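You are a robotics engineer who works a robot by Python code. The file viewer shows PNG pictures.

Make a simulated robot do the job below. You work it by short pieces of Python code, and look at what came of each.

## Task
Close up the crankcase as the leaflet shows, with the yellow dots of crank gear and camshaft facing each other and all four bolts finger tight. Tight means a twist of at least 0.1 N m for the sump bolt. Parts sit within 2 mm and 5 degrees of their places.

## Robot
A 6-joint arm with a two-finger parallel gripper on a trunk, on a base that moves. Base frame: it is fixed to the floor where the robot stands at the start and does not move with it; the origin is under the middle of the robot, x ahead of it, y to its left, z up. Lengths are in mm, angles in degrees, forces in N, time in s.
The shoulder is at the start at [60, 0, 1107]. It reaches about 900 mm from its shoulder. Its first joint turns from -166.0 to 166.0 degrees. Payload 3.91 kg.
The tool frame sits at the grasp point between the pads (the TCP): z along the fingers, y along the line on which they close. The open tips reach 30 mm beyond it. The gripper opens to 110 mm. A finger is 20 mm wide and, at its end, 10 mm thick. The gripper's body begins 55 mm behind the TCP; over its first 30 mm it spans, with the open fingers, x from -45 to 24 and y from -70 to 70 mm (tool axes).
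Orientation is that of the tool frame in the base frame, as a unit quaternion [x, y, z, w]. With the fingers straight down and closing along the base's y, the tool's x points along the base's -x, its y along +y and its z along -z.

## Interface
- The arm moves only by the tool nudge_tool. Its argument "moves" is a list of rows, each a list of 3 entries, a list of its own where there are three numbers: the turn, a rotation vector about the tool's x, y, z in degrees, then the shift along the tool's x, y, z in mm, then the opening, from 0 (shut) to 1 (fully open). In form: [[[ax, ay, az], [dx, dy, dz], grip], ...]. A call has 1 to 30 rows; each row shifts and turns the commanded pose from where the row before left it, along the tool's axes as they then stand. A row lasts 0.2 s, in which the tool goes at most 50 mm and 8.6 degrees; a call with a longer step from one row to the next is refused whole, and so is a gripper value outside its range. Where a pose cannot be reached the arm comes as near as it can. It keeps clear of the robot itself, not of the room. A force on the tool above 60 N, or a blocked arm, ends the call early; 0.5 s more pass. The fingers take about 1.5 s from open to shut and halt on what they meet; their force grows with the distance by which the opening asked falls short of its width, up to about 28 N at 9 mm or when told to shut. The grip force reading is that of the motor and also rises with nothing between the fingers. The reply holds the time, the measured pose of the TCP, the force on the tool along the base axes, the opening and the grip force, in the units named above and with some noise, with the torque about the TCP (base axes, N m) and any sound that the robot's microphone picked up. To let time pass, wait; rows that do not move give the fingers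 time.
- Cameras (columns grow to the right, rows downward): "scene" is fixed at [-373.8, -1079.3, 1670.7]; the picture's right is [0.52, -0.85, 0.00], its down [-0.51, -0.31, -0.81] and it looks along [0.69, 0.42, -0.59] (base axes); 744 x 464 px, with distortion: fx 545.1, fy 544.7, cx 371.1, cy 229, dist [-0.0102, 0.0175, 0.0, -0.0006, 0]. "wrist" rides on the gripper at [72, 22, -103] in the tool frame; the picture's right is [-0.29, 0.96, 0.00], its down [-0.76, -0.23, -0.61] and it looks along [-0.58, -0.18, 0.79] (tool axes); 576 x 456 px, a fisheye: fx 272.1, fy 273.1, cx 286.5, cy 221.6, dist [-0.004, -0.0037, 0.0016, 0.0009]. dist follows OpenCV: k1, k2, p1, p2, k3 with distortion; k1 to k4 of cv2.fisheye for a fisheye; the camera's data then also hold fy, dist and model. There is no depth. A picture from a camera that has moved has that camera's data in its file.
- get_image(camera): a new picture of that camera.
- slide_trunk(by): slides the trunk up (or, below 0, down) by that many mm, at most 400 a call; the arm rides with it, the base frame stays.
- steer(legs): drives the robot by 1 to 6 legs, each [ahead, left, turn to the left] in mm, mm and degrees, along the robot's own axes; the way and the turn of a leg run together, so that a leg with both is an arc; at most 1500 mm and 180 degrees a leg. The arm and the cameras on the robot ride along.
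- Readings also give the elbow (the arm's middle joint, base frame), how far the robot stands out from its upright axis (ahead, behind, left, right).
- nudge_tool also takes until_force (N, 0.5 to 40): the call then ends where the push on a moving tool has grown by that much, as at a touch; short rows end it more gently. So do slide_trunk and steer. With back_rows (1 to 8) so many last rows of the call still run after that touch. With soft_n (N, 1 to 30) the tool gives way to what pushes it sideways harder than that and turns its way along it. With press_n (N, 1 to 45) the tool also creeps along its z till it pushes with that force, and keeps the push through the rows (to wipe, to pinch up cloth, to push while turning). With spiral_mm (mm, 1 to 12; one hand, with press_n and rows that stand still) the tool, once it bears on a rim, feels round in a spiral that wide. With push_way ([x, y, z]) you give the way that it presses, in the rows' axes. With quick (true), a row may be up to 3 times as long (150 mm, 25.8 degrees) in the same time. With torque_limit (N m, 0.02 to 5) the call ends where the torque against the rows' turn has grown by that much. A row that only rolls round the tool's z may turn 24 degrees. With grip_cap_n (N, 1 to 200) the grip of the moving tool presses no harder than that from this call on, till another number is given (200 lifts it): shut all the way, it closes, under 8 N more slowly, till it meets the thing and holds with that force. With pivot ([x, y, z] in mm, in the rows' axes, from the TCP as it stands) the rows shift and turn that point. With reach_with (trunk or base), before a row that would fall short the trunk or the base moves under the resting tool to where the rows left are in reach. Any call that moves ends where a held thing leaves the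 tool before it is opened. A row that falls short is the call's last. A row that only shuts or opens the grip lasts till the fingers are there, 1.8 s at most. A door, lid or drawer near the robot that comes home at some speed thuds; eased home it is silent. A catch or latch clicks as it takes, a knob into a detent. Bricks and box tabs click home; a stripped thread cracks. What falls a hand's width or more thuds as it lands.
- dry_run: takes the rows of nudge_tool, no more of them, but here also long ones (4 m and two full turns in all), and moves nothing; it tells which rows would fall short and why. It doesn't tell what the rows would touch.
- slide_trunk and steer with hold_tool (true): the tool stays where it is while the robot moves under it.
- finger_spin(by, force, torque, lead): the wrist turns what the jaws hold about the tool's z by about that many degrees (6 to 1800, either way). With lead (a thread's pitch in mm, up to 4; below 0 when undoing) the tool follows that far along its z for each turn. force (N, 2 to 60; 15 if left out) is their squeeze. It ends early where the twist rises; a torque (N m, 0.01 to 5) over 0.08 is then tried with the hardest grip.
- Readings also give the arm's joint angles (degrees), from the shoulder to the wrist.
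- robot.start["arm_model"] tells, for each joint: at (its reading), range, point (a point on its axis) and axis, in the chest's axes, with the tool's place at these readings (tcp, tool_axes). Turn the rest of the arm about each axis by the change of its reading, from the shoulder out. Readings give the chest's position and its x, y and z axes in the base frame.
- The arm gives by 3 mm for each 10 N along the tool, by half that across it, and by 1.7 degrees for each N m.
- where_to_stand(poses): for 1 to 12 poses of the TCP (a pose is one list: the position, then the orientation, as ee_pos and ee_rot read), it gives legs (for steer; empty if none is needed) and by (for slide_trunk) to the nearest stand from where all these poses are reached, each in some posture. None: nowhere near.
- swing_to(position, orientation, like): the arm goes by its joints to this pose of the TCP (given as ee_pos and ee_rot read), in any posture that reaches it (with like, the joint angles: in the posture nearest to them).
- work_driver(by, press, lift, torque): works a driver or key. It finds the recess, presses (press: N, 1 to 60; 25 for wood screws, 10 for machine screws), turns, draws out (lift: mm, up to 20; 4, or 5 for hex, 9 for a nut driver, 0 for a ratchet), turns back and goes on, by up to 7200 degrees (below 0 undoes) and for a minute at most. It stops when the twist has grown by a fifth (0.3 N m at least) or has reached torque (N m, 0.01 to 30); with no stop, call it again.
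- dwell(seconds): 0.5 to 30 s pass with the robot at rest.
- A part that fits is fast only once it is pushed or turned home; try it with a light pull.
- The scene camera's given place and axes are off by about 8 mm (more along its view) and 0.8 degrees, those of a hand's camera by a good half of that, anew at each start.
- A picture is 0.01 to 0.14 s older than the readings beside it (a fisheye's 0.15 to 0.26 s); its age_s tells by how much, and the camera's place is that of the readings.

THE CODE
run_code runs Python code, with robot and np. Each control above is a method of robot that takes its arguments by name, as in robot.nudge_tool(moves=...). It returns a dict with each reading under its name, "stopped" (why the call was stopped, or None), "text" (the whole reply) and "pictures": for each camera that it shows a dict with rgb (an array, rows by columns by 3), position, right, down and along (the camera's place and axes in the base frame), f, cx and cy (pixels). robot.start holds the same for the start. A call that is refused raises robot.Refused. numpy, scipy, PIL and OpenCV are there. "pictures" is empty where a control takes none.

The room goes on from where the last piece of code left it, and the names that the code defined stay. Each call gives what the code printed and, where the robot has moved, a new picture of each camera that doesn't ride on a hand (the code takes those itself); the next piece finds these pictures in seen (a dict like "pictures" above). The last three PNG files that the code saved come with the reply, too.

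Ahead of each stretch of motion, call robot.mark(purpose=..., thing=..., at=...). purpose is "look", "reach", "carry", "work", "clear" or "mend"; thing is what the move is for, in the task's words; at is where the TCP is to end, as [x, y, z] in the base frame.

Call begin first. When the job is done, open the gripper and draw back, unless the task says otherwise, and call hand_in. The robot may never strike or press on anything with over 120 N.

Request:
begin()

```text
The code runs in /workdir/runs/start0.
t: 0.0
ee_pos: [434.2, 157.2, 1237.4]
ee_rot: [0.0, 1.0, 0.0, 0.0]
wrist_force: [0.6, 0.0, 0.1]
torque: [-0.02, 0.01, 0.02]
gripper_width: 109.9
finger_force: 0.1
joint angles: [-22.8, 15.7, 0.0, 72.9, 0.0, 91.4, 22.8]
elbow: [123.0, 27.1, 1464.3]
trunk travel left (down, up): [-547.0, 43.0]
robot x, y, heading: [-3.1, 0.9, 0.0]
stands out: [486.0, 296.0, 296.0, 296.0]
chest position: [-0.4, 0.8, 1105.5]
chest axes: [[1.0, 0.0, -0.0004], [0.0, 1.0, -0.0007], [0.0004, 0.0007, 1.0]]
at 0 s; pictures: scene
```

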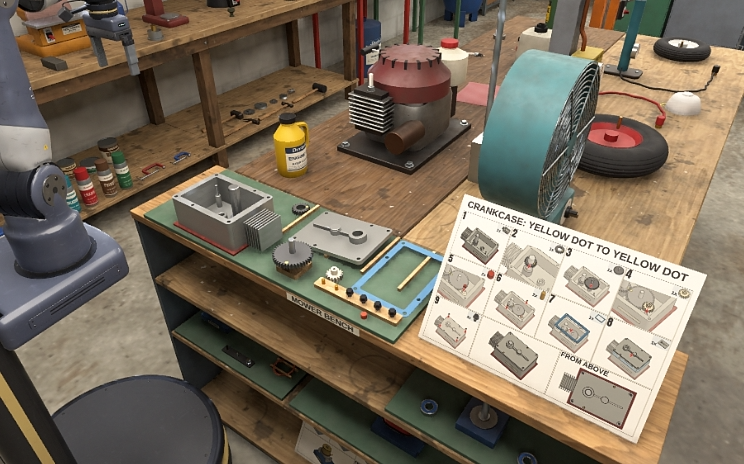

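```python
import cv2, json
from PIL import Image
s=robot.start
print({k:v for k,v in s.items() if k not in('pictures',)})
print({k:v for k,v in s['pictures']['scene'].items() if k!='rgb'})
im=s['pictures']['scene']['rgb']
def crop(im,x0,y0,x1,y1,k,name):
    c=cv2.resize(im[y0:y1,x0:x1],None,fx=k,fy=k,interpolation=cv2.INTER_CUBIC)
    Image.fromarray(c).save(name)
crop(im,410,185,715,450,4.5,'a.png')
crop(im,135,160,455,350,4.5,'b.png')
r=robot.get_image(camera='wrist')
print({k:v for k,v in r.items() if k not in('pictures',)})
w=r['pictures']['wrist']
print({k:v for k,v in w.items() if k!='rgb'})
crop(w['rgb'],0,0,576,456,2,'c.png')
```

```text
{'stopped': None, 'text': 't: 0.0\nee_pos: [434.2, 157.2, 1237.4]\nee_rot: [0.0, 1.0, 0.0, 0.0]\nwrist_force: [0.6, 0.0, 0.1]\ntorque: [-0.02, 0.01, 0.02]\ngripper_width: 109.9\nfinger_force: 0.1\njoint angles: [-22.8, 15.7, 0.0, 72.9, 0.0, 91.4, 22.8]\nelbow: [123.0, 27.1, 1464.3]\ntrunk travel left (down, up): [-547.0, 43.0]\nrobot x, y, heading: [-3.1, 0.9, 0.0]\nstands out: [486.0, 296.0, 296.0, 296.0]\nchest position: [-0.4, 0.8, 1105.5]\nchest axes: [[1.0, 0.0, -0.0004], [0.0, 1.0, -0.0007], [0.0004, 0.0007, 1.0]]', 't': 0.0, 'ee_pos': [434.2, 157.2, 1237.4], 'ee_rot': [0.0, 1.0, 0.0, 0.0], 'wrist_force': [0.6, 0.0, 0.1], 'torque': [-0.02, 0.01, 0.02], 'gripper_width': 109.9, 'finger_force': 0.1, 'joint angles': [-22.8, 15.7, 0.0, 72.9, 0.0, 91.4, 22.8], 'elbow': [123.0, 27.1, 1464.3], 'trunk travel left (down, up)': [-547.0, 43.0], 'robot x, y, heading': [-3.1, 0.9, 0.0], 'stands out': [486.0, 296.0, 296.0, 296.0], 'chest position': [-0.4, 0.8, 1105.5], 'chest axes': [[1.0, 0.0, -0.0004], [0.0, 1.0, -0.0007], [0.0004, 0.0007, 1.0]], 'arm_model': {'at': [-22.84, 15.73, 0.0, 72.91, 0.0, 91.36, 22.83], 'range': [[-164.0, 164.0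], [-84.0, 118.0], [0.0, 0.0], [2.0, 152.0], [-164.0, 164.0], [-115.0, 115.0], [-172.0, 172.0]], 'point': [[59.6, -0.7, -165.4], [59.5, -0.8, 0.2], [86.8, 10.6, 105.3], [123.7, 26.0, 358.7], [223.4, 68.0, 331.4], [433.9, 156.7, 336.9], [434.0, 156.7, 266.9]], 'axis': [[0.0004, 0.0007, -1.0], [-0.3881, 0.9216, 0.0005], [0.0, 0.0, 0.0], [-0.3881, 0.9216, 0.0005], [0.9214, 0.388, 0.0244], [-0.3881, 0.9216, 0.0005], [0.0005, 0.0007, -1.0]], 'slides': [False, False, False, False, False, False, False], 'tcp': [434.0, 156.8, 131.9], 'tool_axes': [[-1.0, -0.0001, -0.0005], [-0.0001, 1.0, 0.0007], [0.0005, 0.0007, -1.0]]}}
{'position': array([ -373.8, -1079.3,  1670.7]), 'right': array([ 0.522, -0.853,  0.   ]), 'down': array([-0.5055, -0.3093, -0.8055]), 'along': array([ 0.687 ,  0.4204, -0.5926]), 'f': 545.1, 'cx': 371.1, 'cy': 229.0, 'fy': 544.7, 'dist': array([-0.0102,  0.0175,  0.    , -0.0006,  0.    ]), 'model': 'radial', 'age_s': 0.088}
{'stopped': None, 'text': 'taken', 'taken': ''}
{'position': array([ 361.9,  180.4, 1340.5]), 'right': array([ 2.905e-01,  9.569e-01, -3.000e-04]), 'down': array([ 0.7595, -0.2304,  0.6084]), 'along': array([ 0.582 , -0.177 , -0.7936]), 'f': 272.1, 'cx': 286.5, 'cy': 221.6, 'fy': 273.1, 'dist': array([-0.004 , -0.0037,  0.0016,  0.0009]), 'model': 'fisheye', 'age_s': 0.173}
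at 0 s; pictures: a.png, b.png, c.png
```

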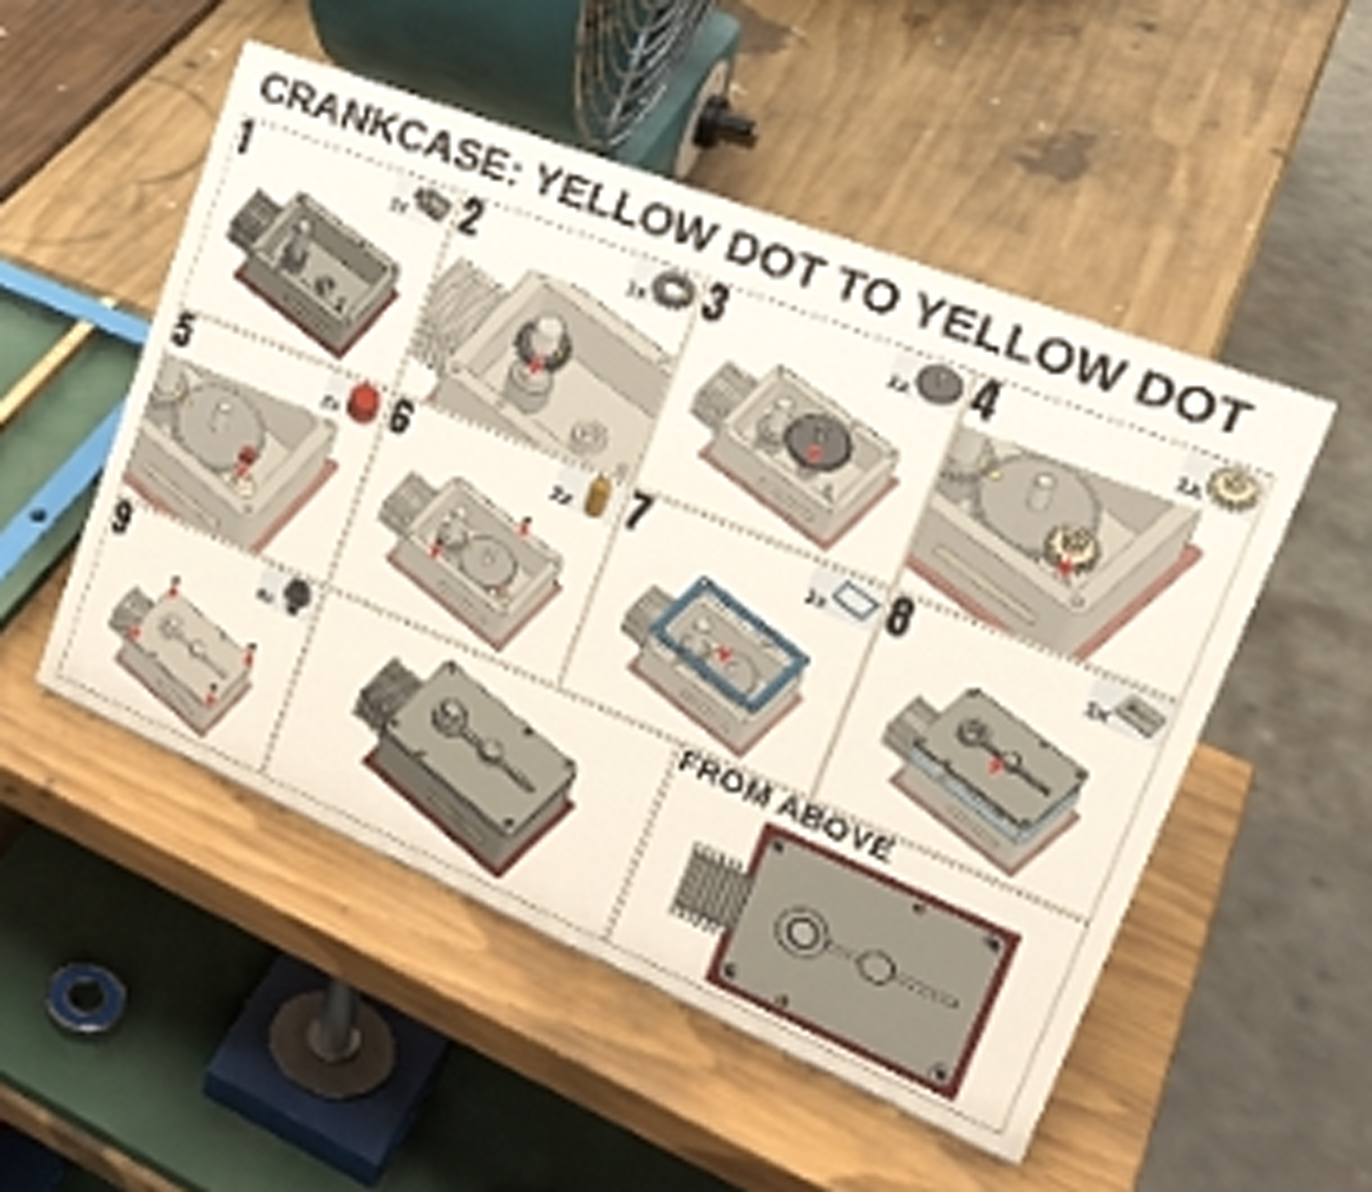

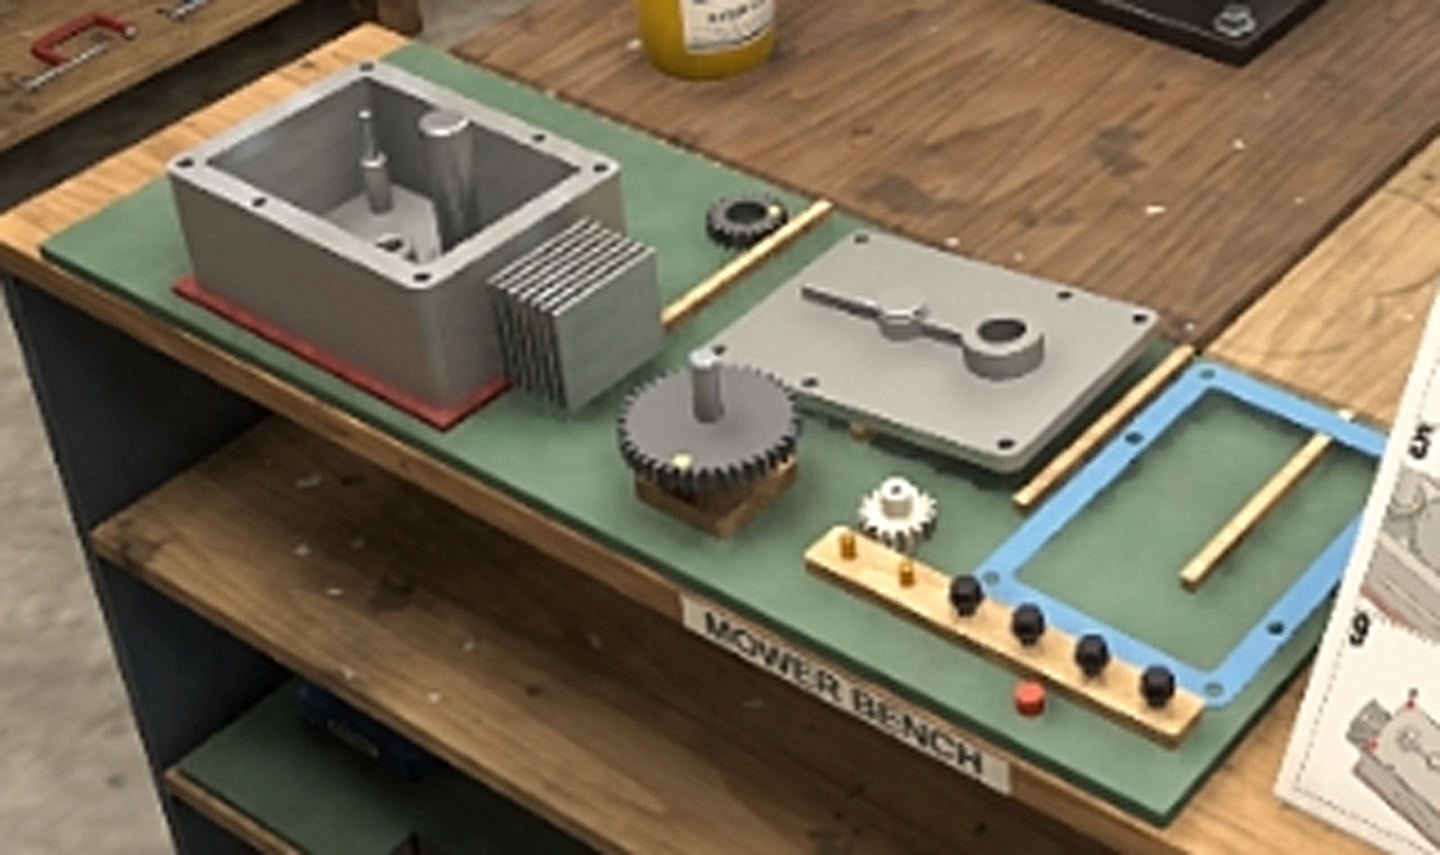

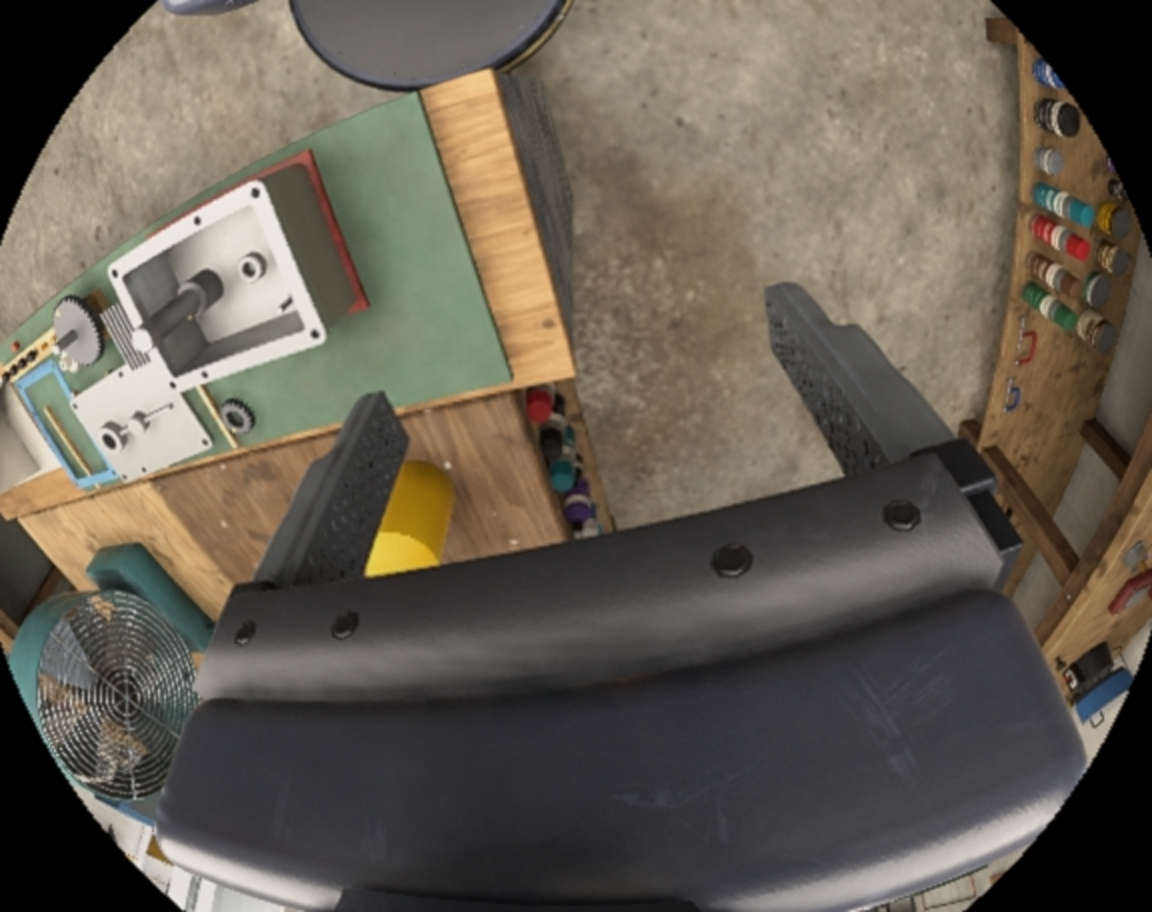

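```python
from scipy.spatial.transform import Rotation as Rot
def grab(cam,n=6):
    acc=None
    for i in range(n):
        p=robot.get_image(camera=cam)['pictures'][cam]
        a=p['rgb'].astype(np.float32)
        acc=a if acc is None else acc+a
    p=dict(p); p['rgb']=np.clip(acc/n+0.5,0,255).astype(np.uint8)
    return p
def Kof(p): return np.array([[p['f'],0,p['cx']],[0,p['fy'],p['cy']],[0,0,1.]])
def Rof(p):
    M=np.array([p['right'],p['down'],p['along']],float).T
    u,_,v=np.linalg.svd(M); return u@v
def ray(p,uv):
    uv=np.array(uv,float).reshape(-1,1,2)
    if p['model']=='fisheye':
        x=(uv[:,0,0]-p['cx'])/p['f']; y=(uv[:,0,1]-p['cy'])/p['fy']
        td=np.hypot(x,y); t=td.copy(); k=p['dist']
        for _ in range(20): t=td/(1+k[0]*t**2+k[1]*t**4+k[2]*t**6+k[3]*t**8)
        d=np.stack([np.sin(t)*x/np.maximum(td,1e-9),np.sin(t)*y/np.maximum(td,1e-9),np.cos(t)],1)
    else:
        n=cv2.undistortPoints(uv,Kof(p),np.array(p['dist'],float))[:,0]
        d=np.c_[n,np.ones(len(n))]; d/=np.linalg.norm(d,axis=1)[:,None]
    d=d@Rof(p).T
    return d if len(d)>1 else d[0]
def proj(p,P):
    P=np.array(P,float); one=P.ndim==1
    c=(P.reshape(-1,3)-p['position'])@Rof(p)
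    if p['model']=='fisheye':
        r=np.hypot(c[:,0],c[:,1]); t=np.arctan2(r,c[:,2]); k=p['dist']
        td=t*(1+k[0]*t**2+k[1]*t**4+k[2]*t**6+k[3]*t**8)
        uv=np.stack([p['cx']+p['f']*td*c[:,0]/np.maximum(r,1e-9),p['cy']+p['fy']*td*c[:,1]/np.maximum(r,1e-9)],1)
    else:
        uv=cv2.projectPoints(c,np.zeros(3),np.zeros(3),Kof(p),np.array(p['dist'],float))[0][:,0]
    return uv[0] if one else uv
def onz(p,uv,z):
    d=ray(p,uv); o=np.array(p['position'])
    return o+d*((z-o[2])/d[...,2])[...,None] if d.ndim>1 else o+d*(z-o[2])/d[2]
def tri(obs):
    A=np.zeros((3,3)); b=np.zeros(3)
    for p,uv in obs:
        d=ray(p,uv); M=np.eye(3)-np.outer(d,d); A+=M; b+=M@p['position']
    X=np.linalg.solve(A,b)
    return X,[np.round(proj(p,X)-uv,1) for p,uv in obs]
np.set_printoptions(precision=2,suppress=True)
S0=grab('scene',12); W0=grab('wrist',12)
def cropg(im,x0,y0,x1,y1,k,name,step=10):
    c=cv2.resize(im[y0:y1,x0:x1],None,fx=k,fy=k,interpolation=cv2.INTER_LANCZOS4).copy()
    for x in range((x0+step-1)//step*step,x1,step):
        X=int((x-x0+.5)*k); cv2.line(c,(X,0),(X,8),(255,0,255),1); cv2.putText(c,str(x),(X-12,20),0,0.35,(255,0,255),1)
    for y in range((y0+step-1)//step*step,y1,step):
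        Y=int((y-y0+.5)*k); cv2.line(c,(0,Y),(8,Y),(255,0,255),1); cv2.putText(c,str(y),(10,Y+4),0,0.35,(255,0,255),1)
    Image.fromarray(c).save(name)
# rectify leaflet
src=np.float32([[246,42],[1336,403],[1020,1163],[38,680]])/4.5+np.float32([410,185])-0.39
dst=np.float32([[0,0],[1500,0],[1500,1150],[0,1150]])
H=cv2.getPerspectiveTransform(src,dst)
Image.fromarray(cv2.warpPerspective(S0['rgb'],H,(1500,1150),flags=cv2.INTER_LANCZOS4)).save('a.png')
cropg(W0['rgb'],0,60,200,260,6,'b.png')
def sb(x,y): return np.array([x,y])/4.5+[135,160]-0.39
def wb(x,y): return np.array([x,y])/2-0.25
for n,a,b in [('c1',(184,163),(256,192)),('c2',(367,67),(316,335)),('c4',(421,277),(115,273)),('dow',(259,203),(197,221)),('shaft',(444,122),(143,340)),('crankgear',(745,212),(236,416)),('camtop',(706,355),(58,345)),('cover boss',(1003,330),(111,437)),('cov hole',(861,239),(208,443))]:
    print(n,tri([(S0,sb(*a)),(W0,wb(*b))]))
```

```text
c1 (array([339.3 , -78.01, 940.6 ]), [array([ 0.2, -0.1]), array([ 0. , -0.3])])
c2 (array([472.8 , -87.31, 939.56]), [array([ 1.1, -1. ]), array([ 0.2, -2.2])])
c4 (array([ 324.15, -269.55,  945.32]), [array([ 0.6, -0.4]), array([ 0. , -0.9])])
dow (array([ 331.94, -144.91,  942.42]), [array([ 0.5, -0.3]), array([ 0.1, -0.8])])
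shaft (array([ 394.  , -229.9 ,  989.24]), [array([ 0.9, -0.8]), array([ 0.1, -1.6])])
crankgear (array([ 546.16, -299.6 ,  869.5 ]), [array([ 0.7, -0.8]), array([ 0.1, -1.2])])
camtop (array([ 345.76, -433.31,  944.3 ]), [array([-0.3,  0.3]), array([-0. ,  0.4])])
cover boss (array([ 490.43, -513.54,  900.58]), [array([ 0.3, -0.4]), array([ 0. , -0.4])])
cov hole (array([ 563.61, -372.03,  868.87]), [array([ 1.3, -1.7]), array([ 0.1, -2.2])])
at 0 s; pictures: a.png, b.png
```

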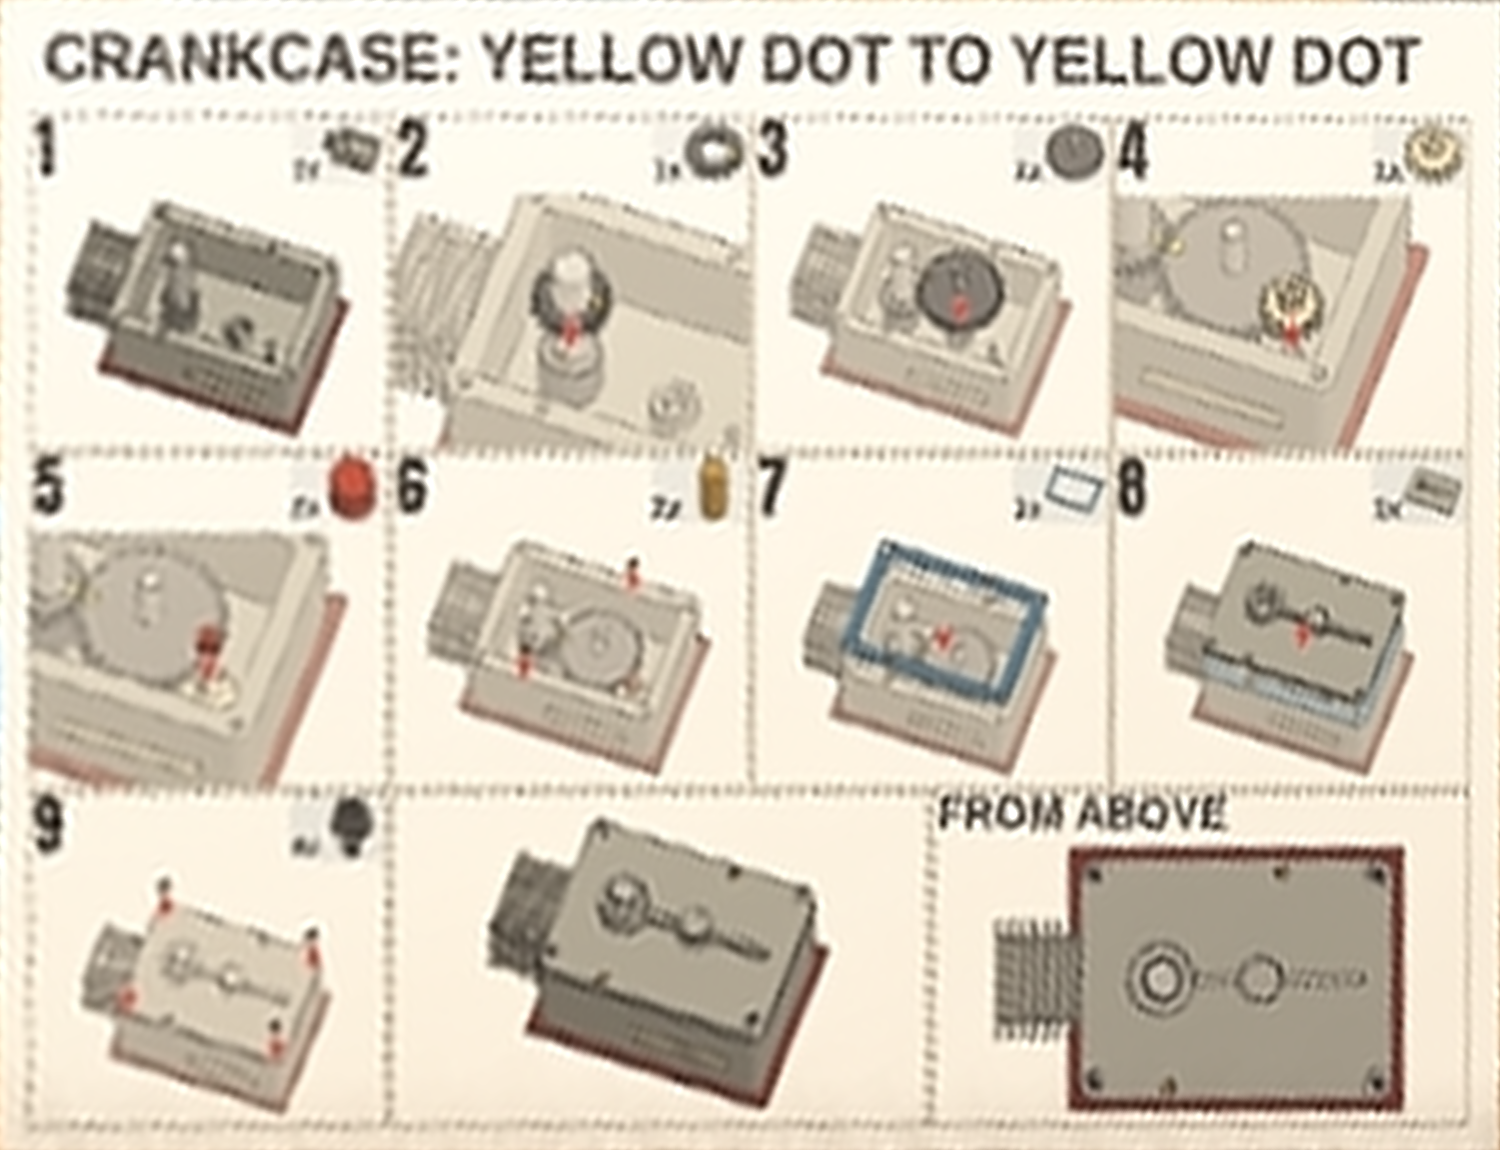

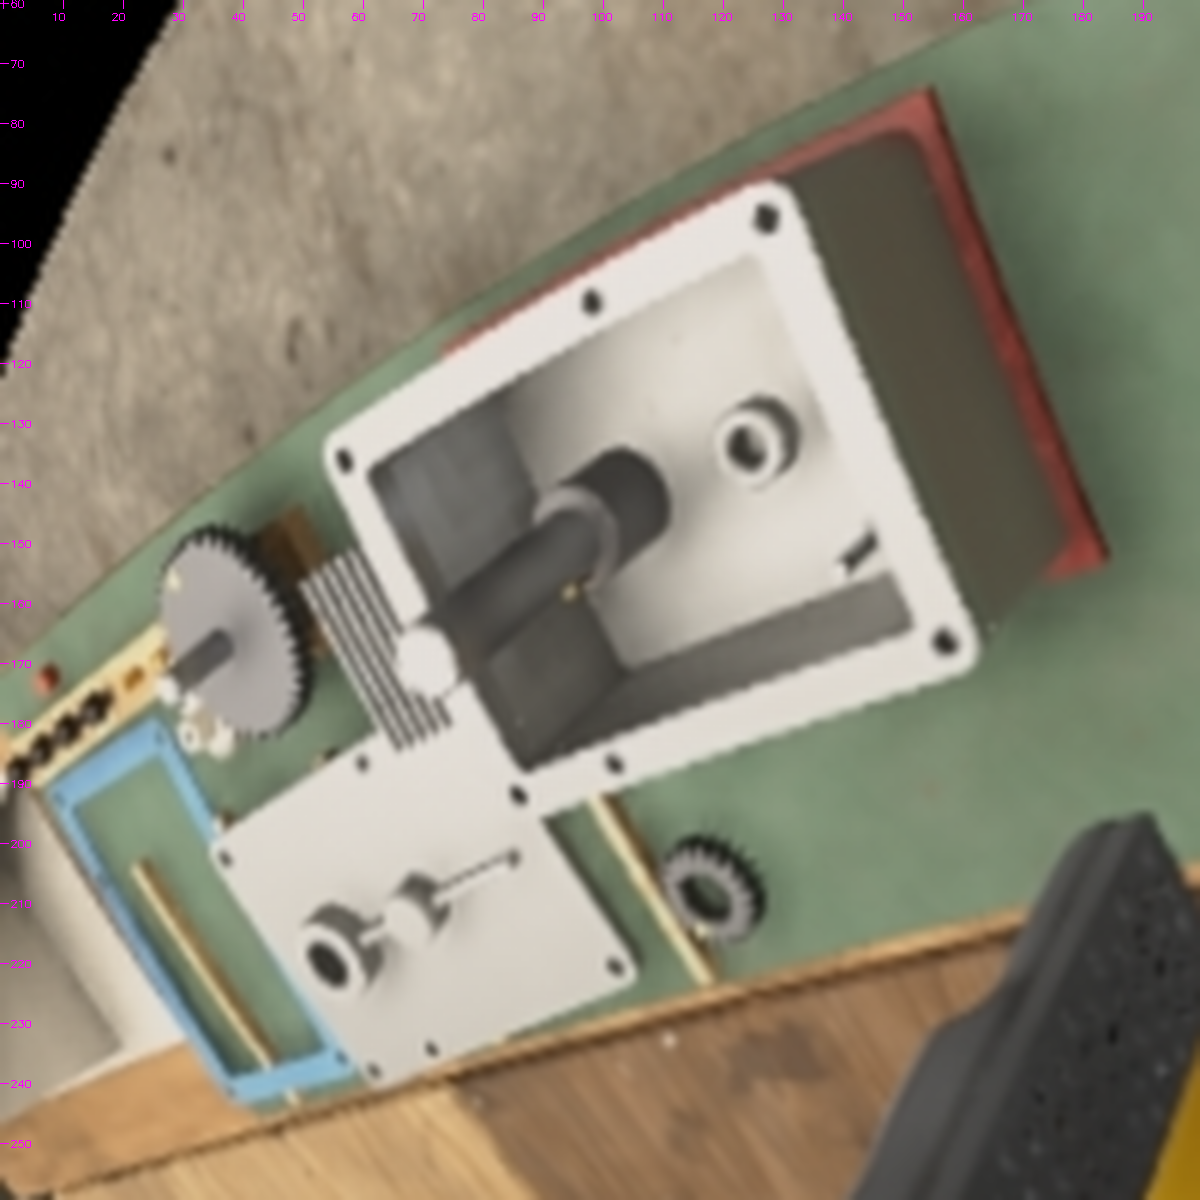

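```python
for n,a,b in [('mat corner near',(42,247),(418,93)),('mat corner far',(415,42),(511,378)),('bench far',(368,24),(573,376)),('red corner',(175,285),(309,150)),('redcap',(1029,692),(15,345)),('gasket hole',(1207,373),(113,472))]:
    print(n,tri([(S0,sb(*a)),(W0,wb(*b))]))
print(tri([(S0,np.array([131,211.])),(W0,wb(495,69))]))
def ortho(p,z,x0,x1,y0,y1,k,name=None,step=50):
    # picture: right = -y, up = +x
    ys=y1-(np.arange(int((y1-y0)*k))+.5)/k; xs=x1-(np.arange(int((x1-x0)*k))+.5)/k
    Y,X=np.meshgrid(ys,xs)
    uv=proj(p,np.c_[X.ravel(),Y.ravel(),np.full(X.size,z)]).astype(np.float32)
    o=cv2.remap(p['rgb'],uv[:,0].reshape(X.shape),uv[:,1].reshape(X.shape),cv2.INTER_CUBIC)
    if name:
        c=o.copy()
        for x in np.arange(np.ceil(x0/step)*step,x1,step):
            r=int((x1-x)*k); cv2.line(c,(0,r),(10,r),(255,0,255),1); cv2.putText(c,'%g'%x,(12,r+4),0,0.4,(255,0,255),1)
            for y in np.arange(np.ceil(y0/step)*step,y1,step):
                cv2.circle(c,(int((y1-y)*k),r),1,(255,0,255),-1)
        for y in np.arange(np.ceil(y0/step)*step,y1,step):
            q=int((y1-y)*k); cv2.line(c,(q,0),(q,10),(255,0,255),1); cv2.putText(c,'%g'%y,(q-15,22),0,0.4,(255,0,255),1)
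        if name!='ret': Image.fromarray(c).save(name)
        return c
    return o
ortho(S0,860,150,900,-1400,200,0.9,'a.png',100);
ortho(S0,0,-400,900,-1400,500,0.7,'b.png',100);
print(onz(S0,[131,211],855),onz(S0,[600,440],855))
```

```text
mat corner near (array([320.91,  51.67, 847.51]), [array([-0.5,  0.2]), array([-0.1,  0.7])])
mat corner far (array([618.42,  33.88, 847.18]), [array([ 0.6, -0.6]), array([ 0.1, -1.3])])
bench far (array([638.71,  96.12, 835.11]), [array([ 1.4, -1.3]), array([ 0.2, -2.7])])
red corner (array([325.32, -59.84, 859.31]), [array([-0.3,  0.1]), array([-0. ,  0.4])])
redcap (array([ 293.79, -652.09,  874.06]), [array([-0.,  0.]), array([-0.,  0.])])
gasket hole (array([ 546.24, -607.65,  876.12]), [array([ 0.9, -1.3]), array([ 0.1, -1.3])])
(array([326.14, 118.8 , 831.16]), [array([-1.3,  0.3]), array([-0.4,  1.7])])
[308.95  83.15 855.  ] [  266.47 -1132.17   855.  ]
at 0 s; pictures: a.png, b.png
```

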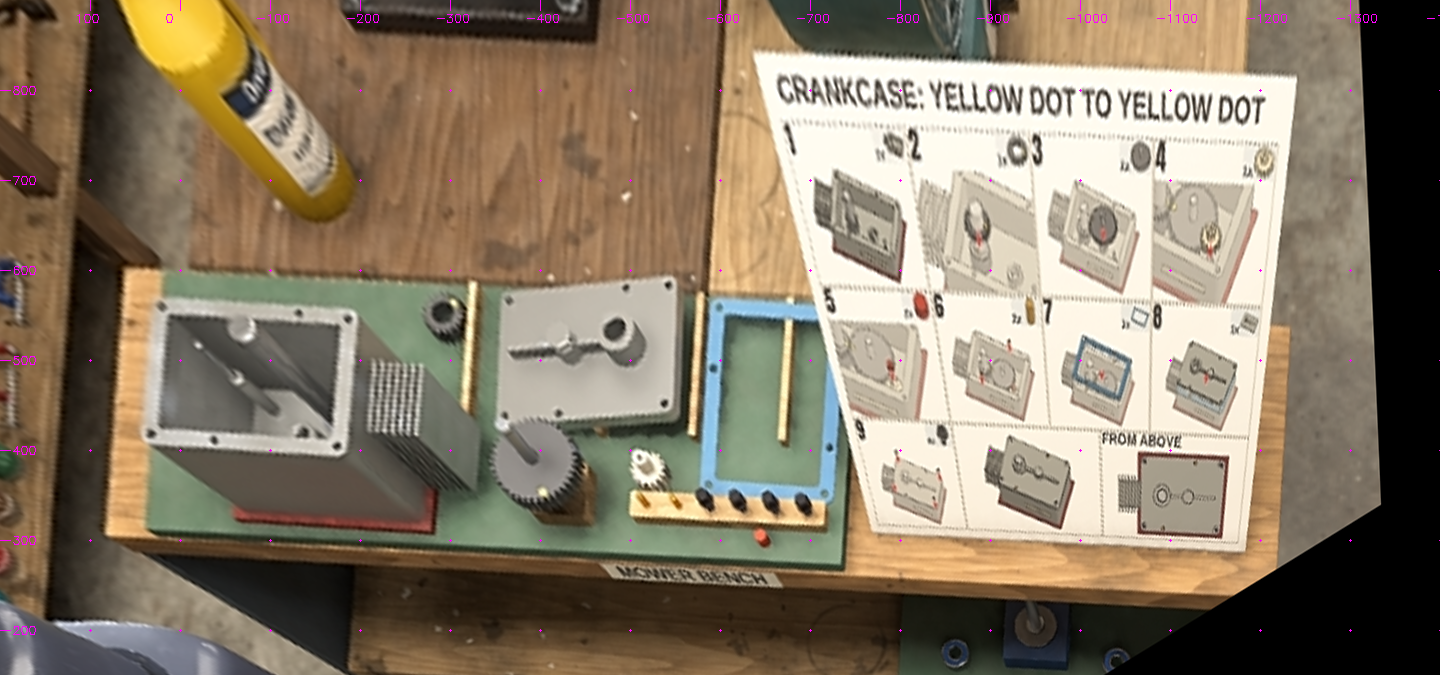

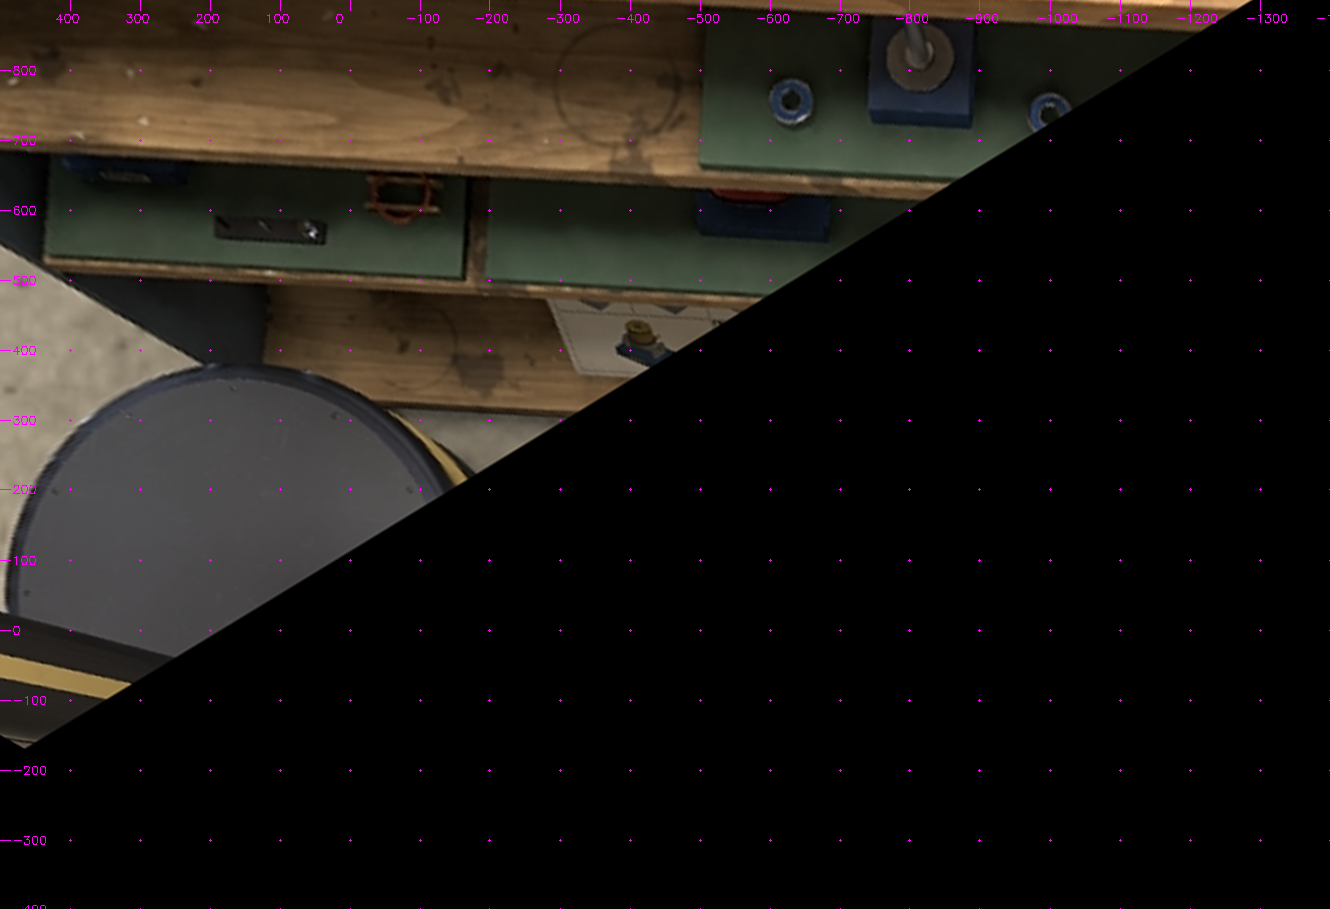

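```python
R0=Rot.from_quat([0,1,0,0])
def Ryaw(a): return Rot.from_euler('z',a,degrees=True)*R0
last=dict(robot.start)
def upd(r):
    global last
    if 'ee_pos' in r: last=r
    return r
def pos(): return np.array(last['ee_pos'],float)
def rot(): return Rot.from_quat(last['ee_rot'])
def yawof(R=None):
    R=R or rot()
    return (R*R0.inv()).as_euler('zyx',degrees=True)
def st(r=None):
    r=r or last
    print('t',r['t'],'pos',r['ee_pos'],'ypr',yawof(Rot.from_quat(r['ee_rot'])),'F',r['wrist_force'],'T',r['torque'],'w',r['gripper_width'],'ff',r['finger_force'],'stop',r['stopped'])
    known=('t:','ee_pos','ee_rot','wrist_force:','torque:','gripper_width','finger_force','joint angles','elbow','trunk travel','robot x','stands out','chest')
    ex=[l for l in r['text'].split('\n') if not l.startswith(known)]
    if ex: print('   ',ex)
views={}
def shot(name,n=6):
    p=grab('wrist',n); p['tp']=pos(); p['tq']=np.array(last['ee_rot']); p['w']=last['gripper_width']; views[name]=p; return p
W0['tp']=pos(); W0['tq']=np.array(last['ee_rot']); views['w0']=W0
robot.mark(purpose='reach',thing='crank gear',at=[389,-173,1237])
r=upd(robot.steer(legs=[[-45,-330,0]])); print(r['text'])
W1=shot('w1')
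print({k:v for k,v in W1.items() if k!='rgb'})
cropg(W1['rgb'],0,0,576,456,2.4,'a.png',20)
```

```text
t: 2.3
ee_pos: [389.8, -175.2, 1238.1]
ee_rot: [0.003, 1.0, -0.001, -0.001]
wrist_force: [0.5, 0.4, -1.3]
torque: [0.02, 0.02, 0.02]
gripper_width: 109.9
finger_force: 0.0
joint angles: [-22.9, 15.7, 0.0, 72.9, 0.0, 91.4, 22.9]
elbow: [77.6, -306.8, 1464.2]
trunk travel left (down, up): [-547.0, 43.0]
robot x, y, heading: [-44.9, -332.6, -0.6]
stands out: [486.0, 296.0, 296.0, 296.0]
chest position: [-45.4, -330.9, 1107.0]
chest axes: [[1.0, -0.0055, -0.0005], [0.0055, 1.0, -0.001], [0.0005, 0.001, 1.0]]
{'position': array([ 317.7, -152.6, 1340.4]), 'right': array([ 0.29,  0.96, -0.  ]), 'down': array([ 0.76, -0.23,  0.61]), 'along': array([ 0.58, -0.18, -0.79]), 'f': 272.1, 'cx': 286.5, 'cy': 221.6, 'fy': 273.1, 'dist': array([-0., -0.,  0.,  0.]), 'model': 'fisheye', 'age_s': 0.168, 'tp': array([ 389.8, -175.2, 1238.1]), 'tq': array([ 0.,  1., -0., -0.]), 'w': 109.9}
at 2 s; pictures: scene, a.png
```

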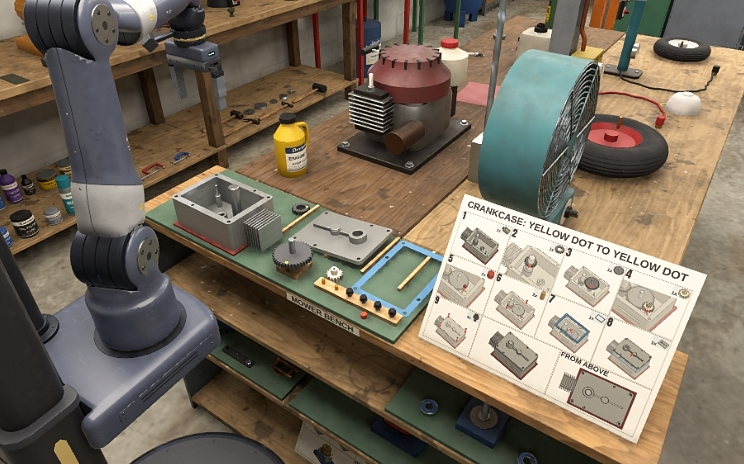

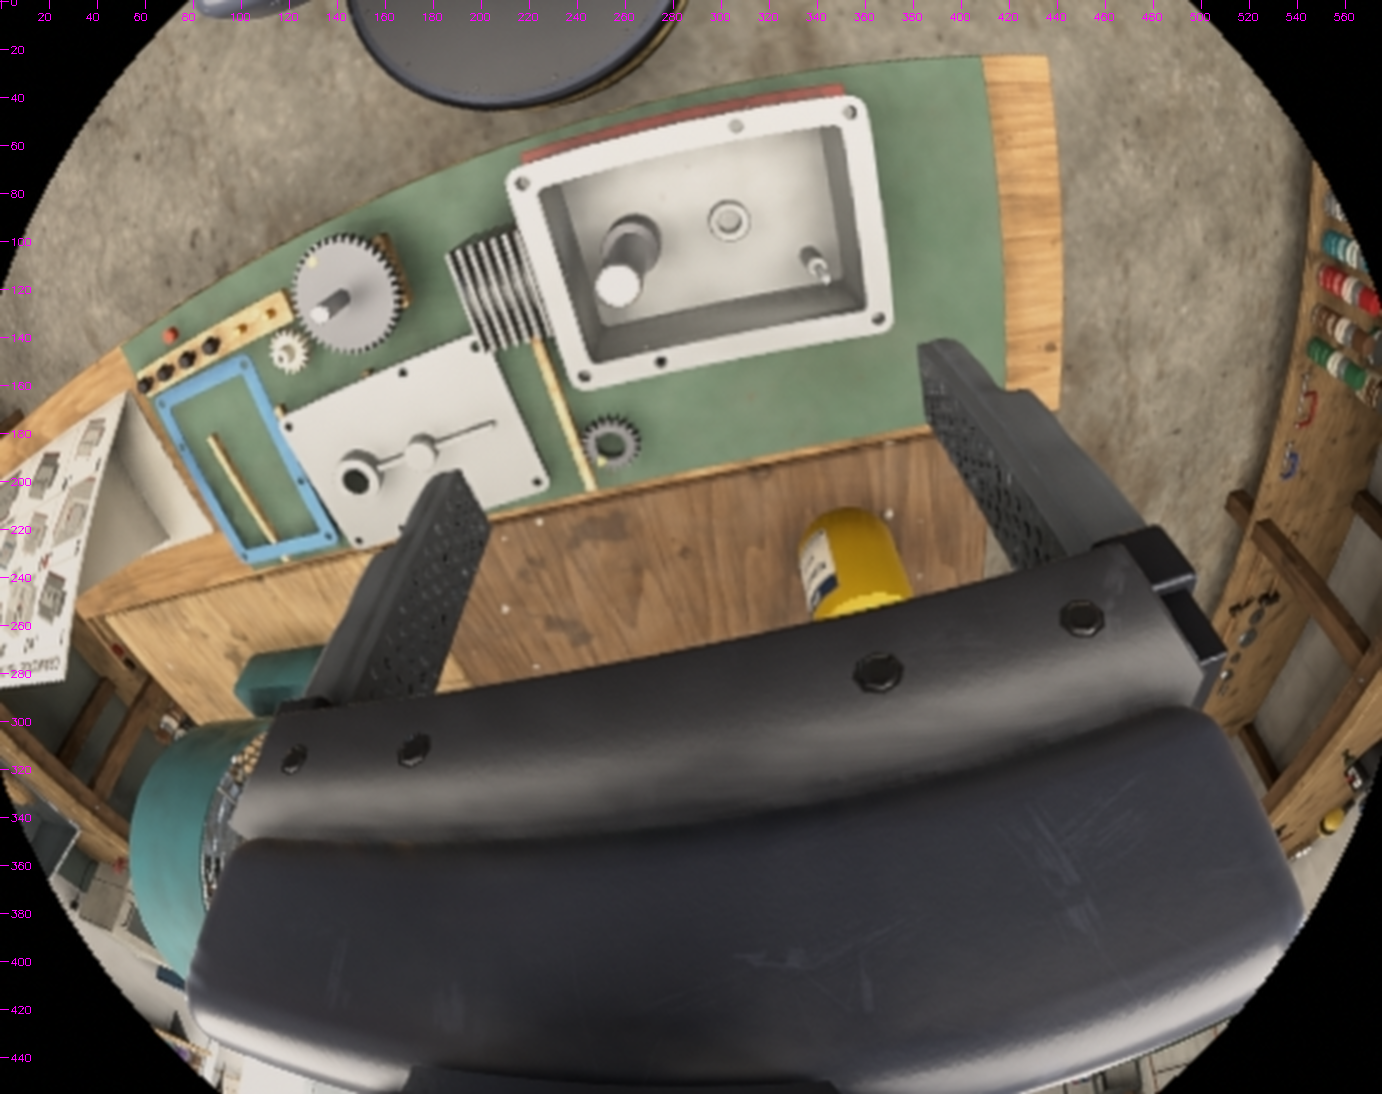

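```python
np.set_printoptions(precision=4,suppress=True)
for i in range(6):
    p=robot.get_image(camera='wrist')['pictures']['wrist']; print(p['position'],p['right'],p['down'],p['along'])
np.set_printoptions(precision=2,suppress=True)
cropg(W1['rgb'],180,30,390,210,6,'a.png',10)
cropg(W1['rgb'],40,85,240,240,7,'b.png',10)
cropg(S0['rgb'],165,165,330,260,8,'c.png',10)
```

```text
[ 317.7 -152.6 1340.4] [ 0.2939  0.9558 -0.0033] [ 0.7597 -0.2316  0.6076] [ 0.58   -0.1811 -0.7943]
[ 317.7 -152.6 1340.4] [ 0.2939  0.9558 -0.0033] [ 0.7597 -0.2316  0.6076] [ 0.58   -0.1811 -0.7943]
[ 317.7 -152.6 1340.4] [ 0.2939  0.9558 -0.0033] [ 0.7597 -0.2316  0.6076] [ 0.58   -0.1811 -0.7943]
[ 317.7 -152.6 1340.4] [ 0.2939  0.9558 -0.0033] [ 0.7597 -0.2316  0.6076] [ 0.58   -0.1811 -0.7943]
[ 317.7 -152.6 1340.4] [ 0.2939  0.9558 -0.0033] [ 0.7597 -0.2316  0.6076] [ 0.58   -0.1811 -0.7943]
[ 317.7 -152.6 1340.4] [ 0.2939  0.9558 -0.0033] [ 0.7597 -0.2316  0.6076] [ 0.58   -0.1811 -0.7943]
at 2 s; pictures: a.png, b.png, c.png
```

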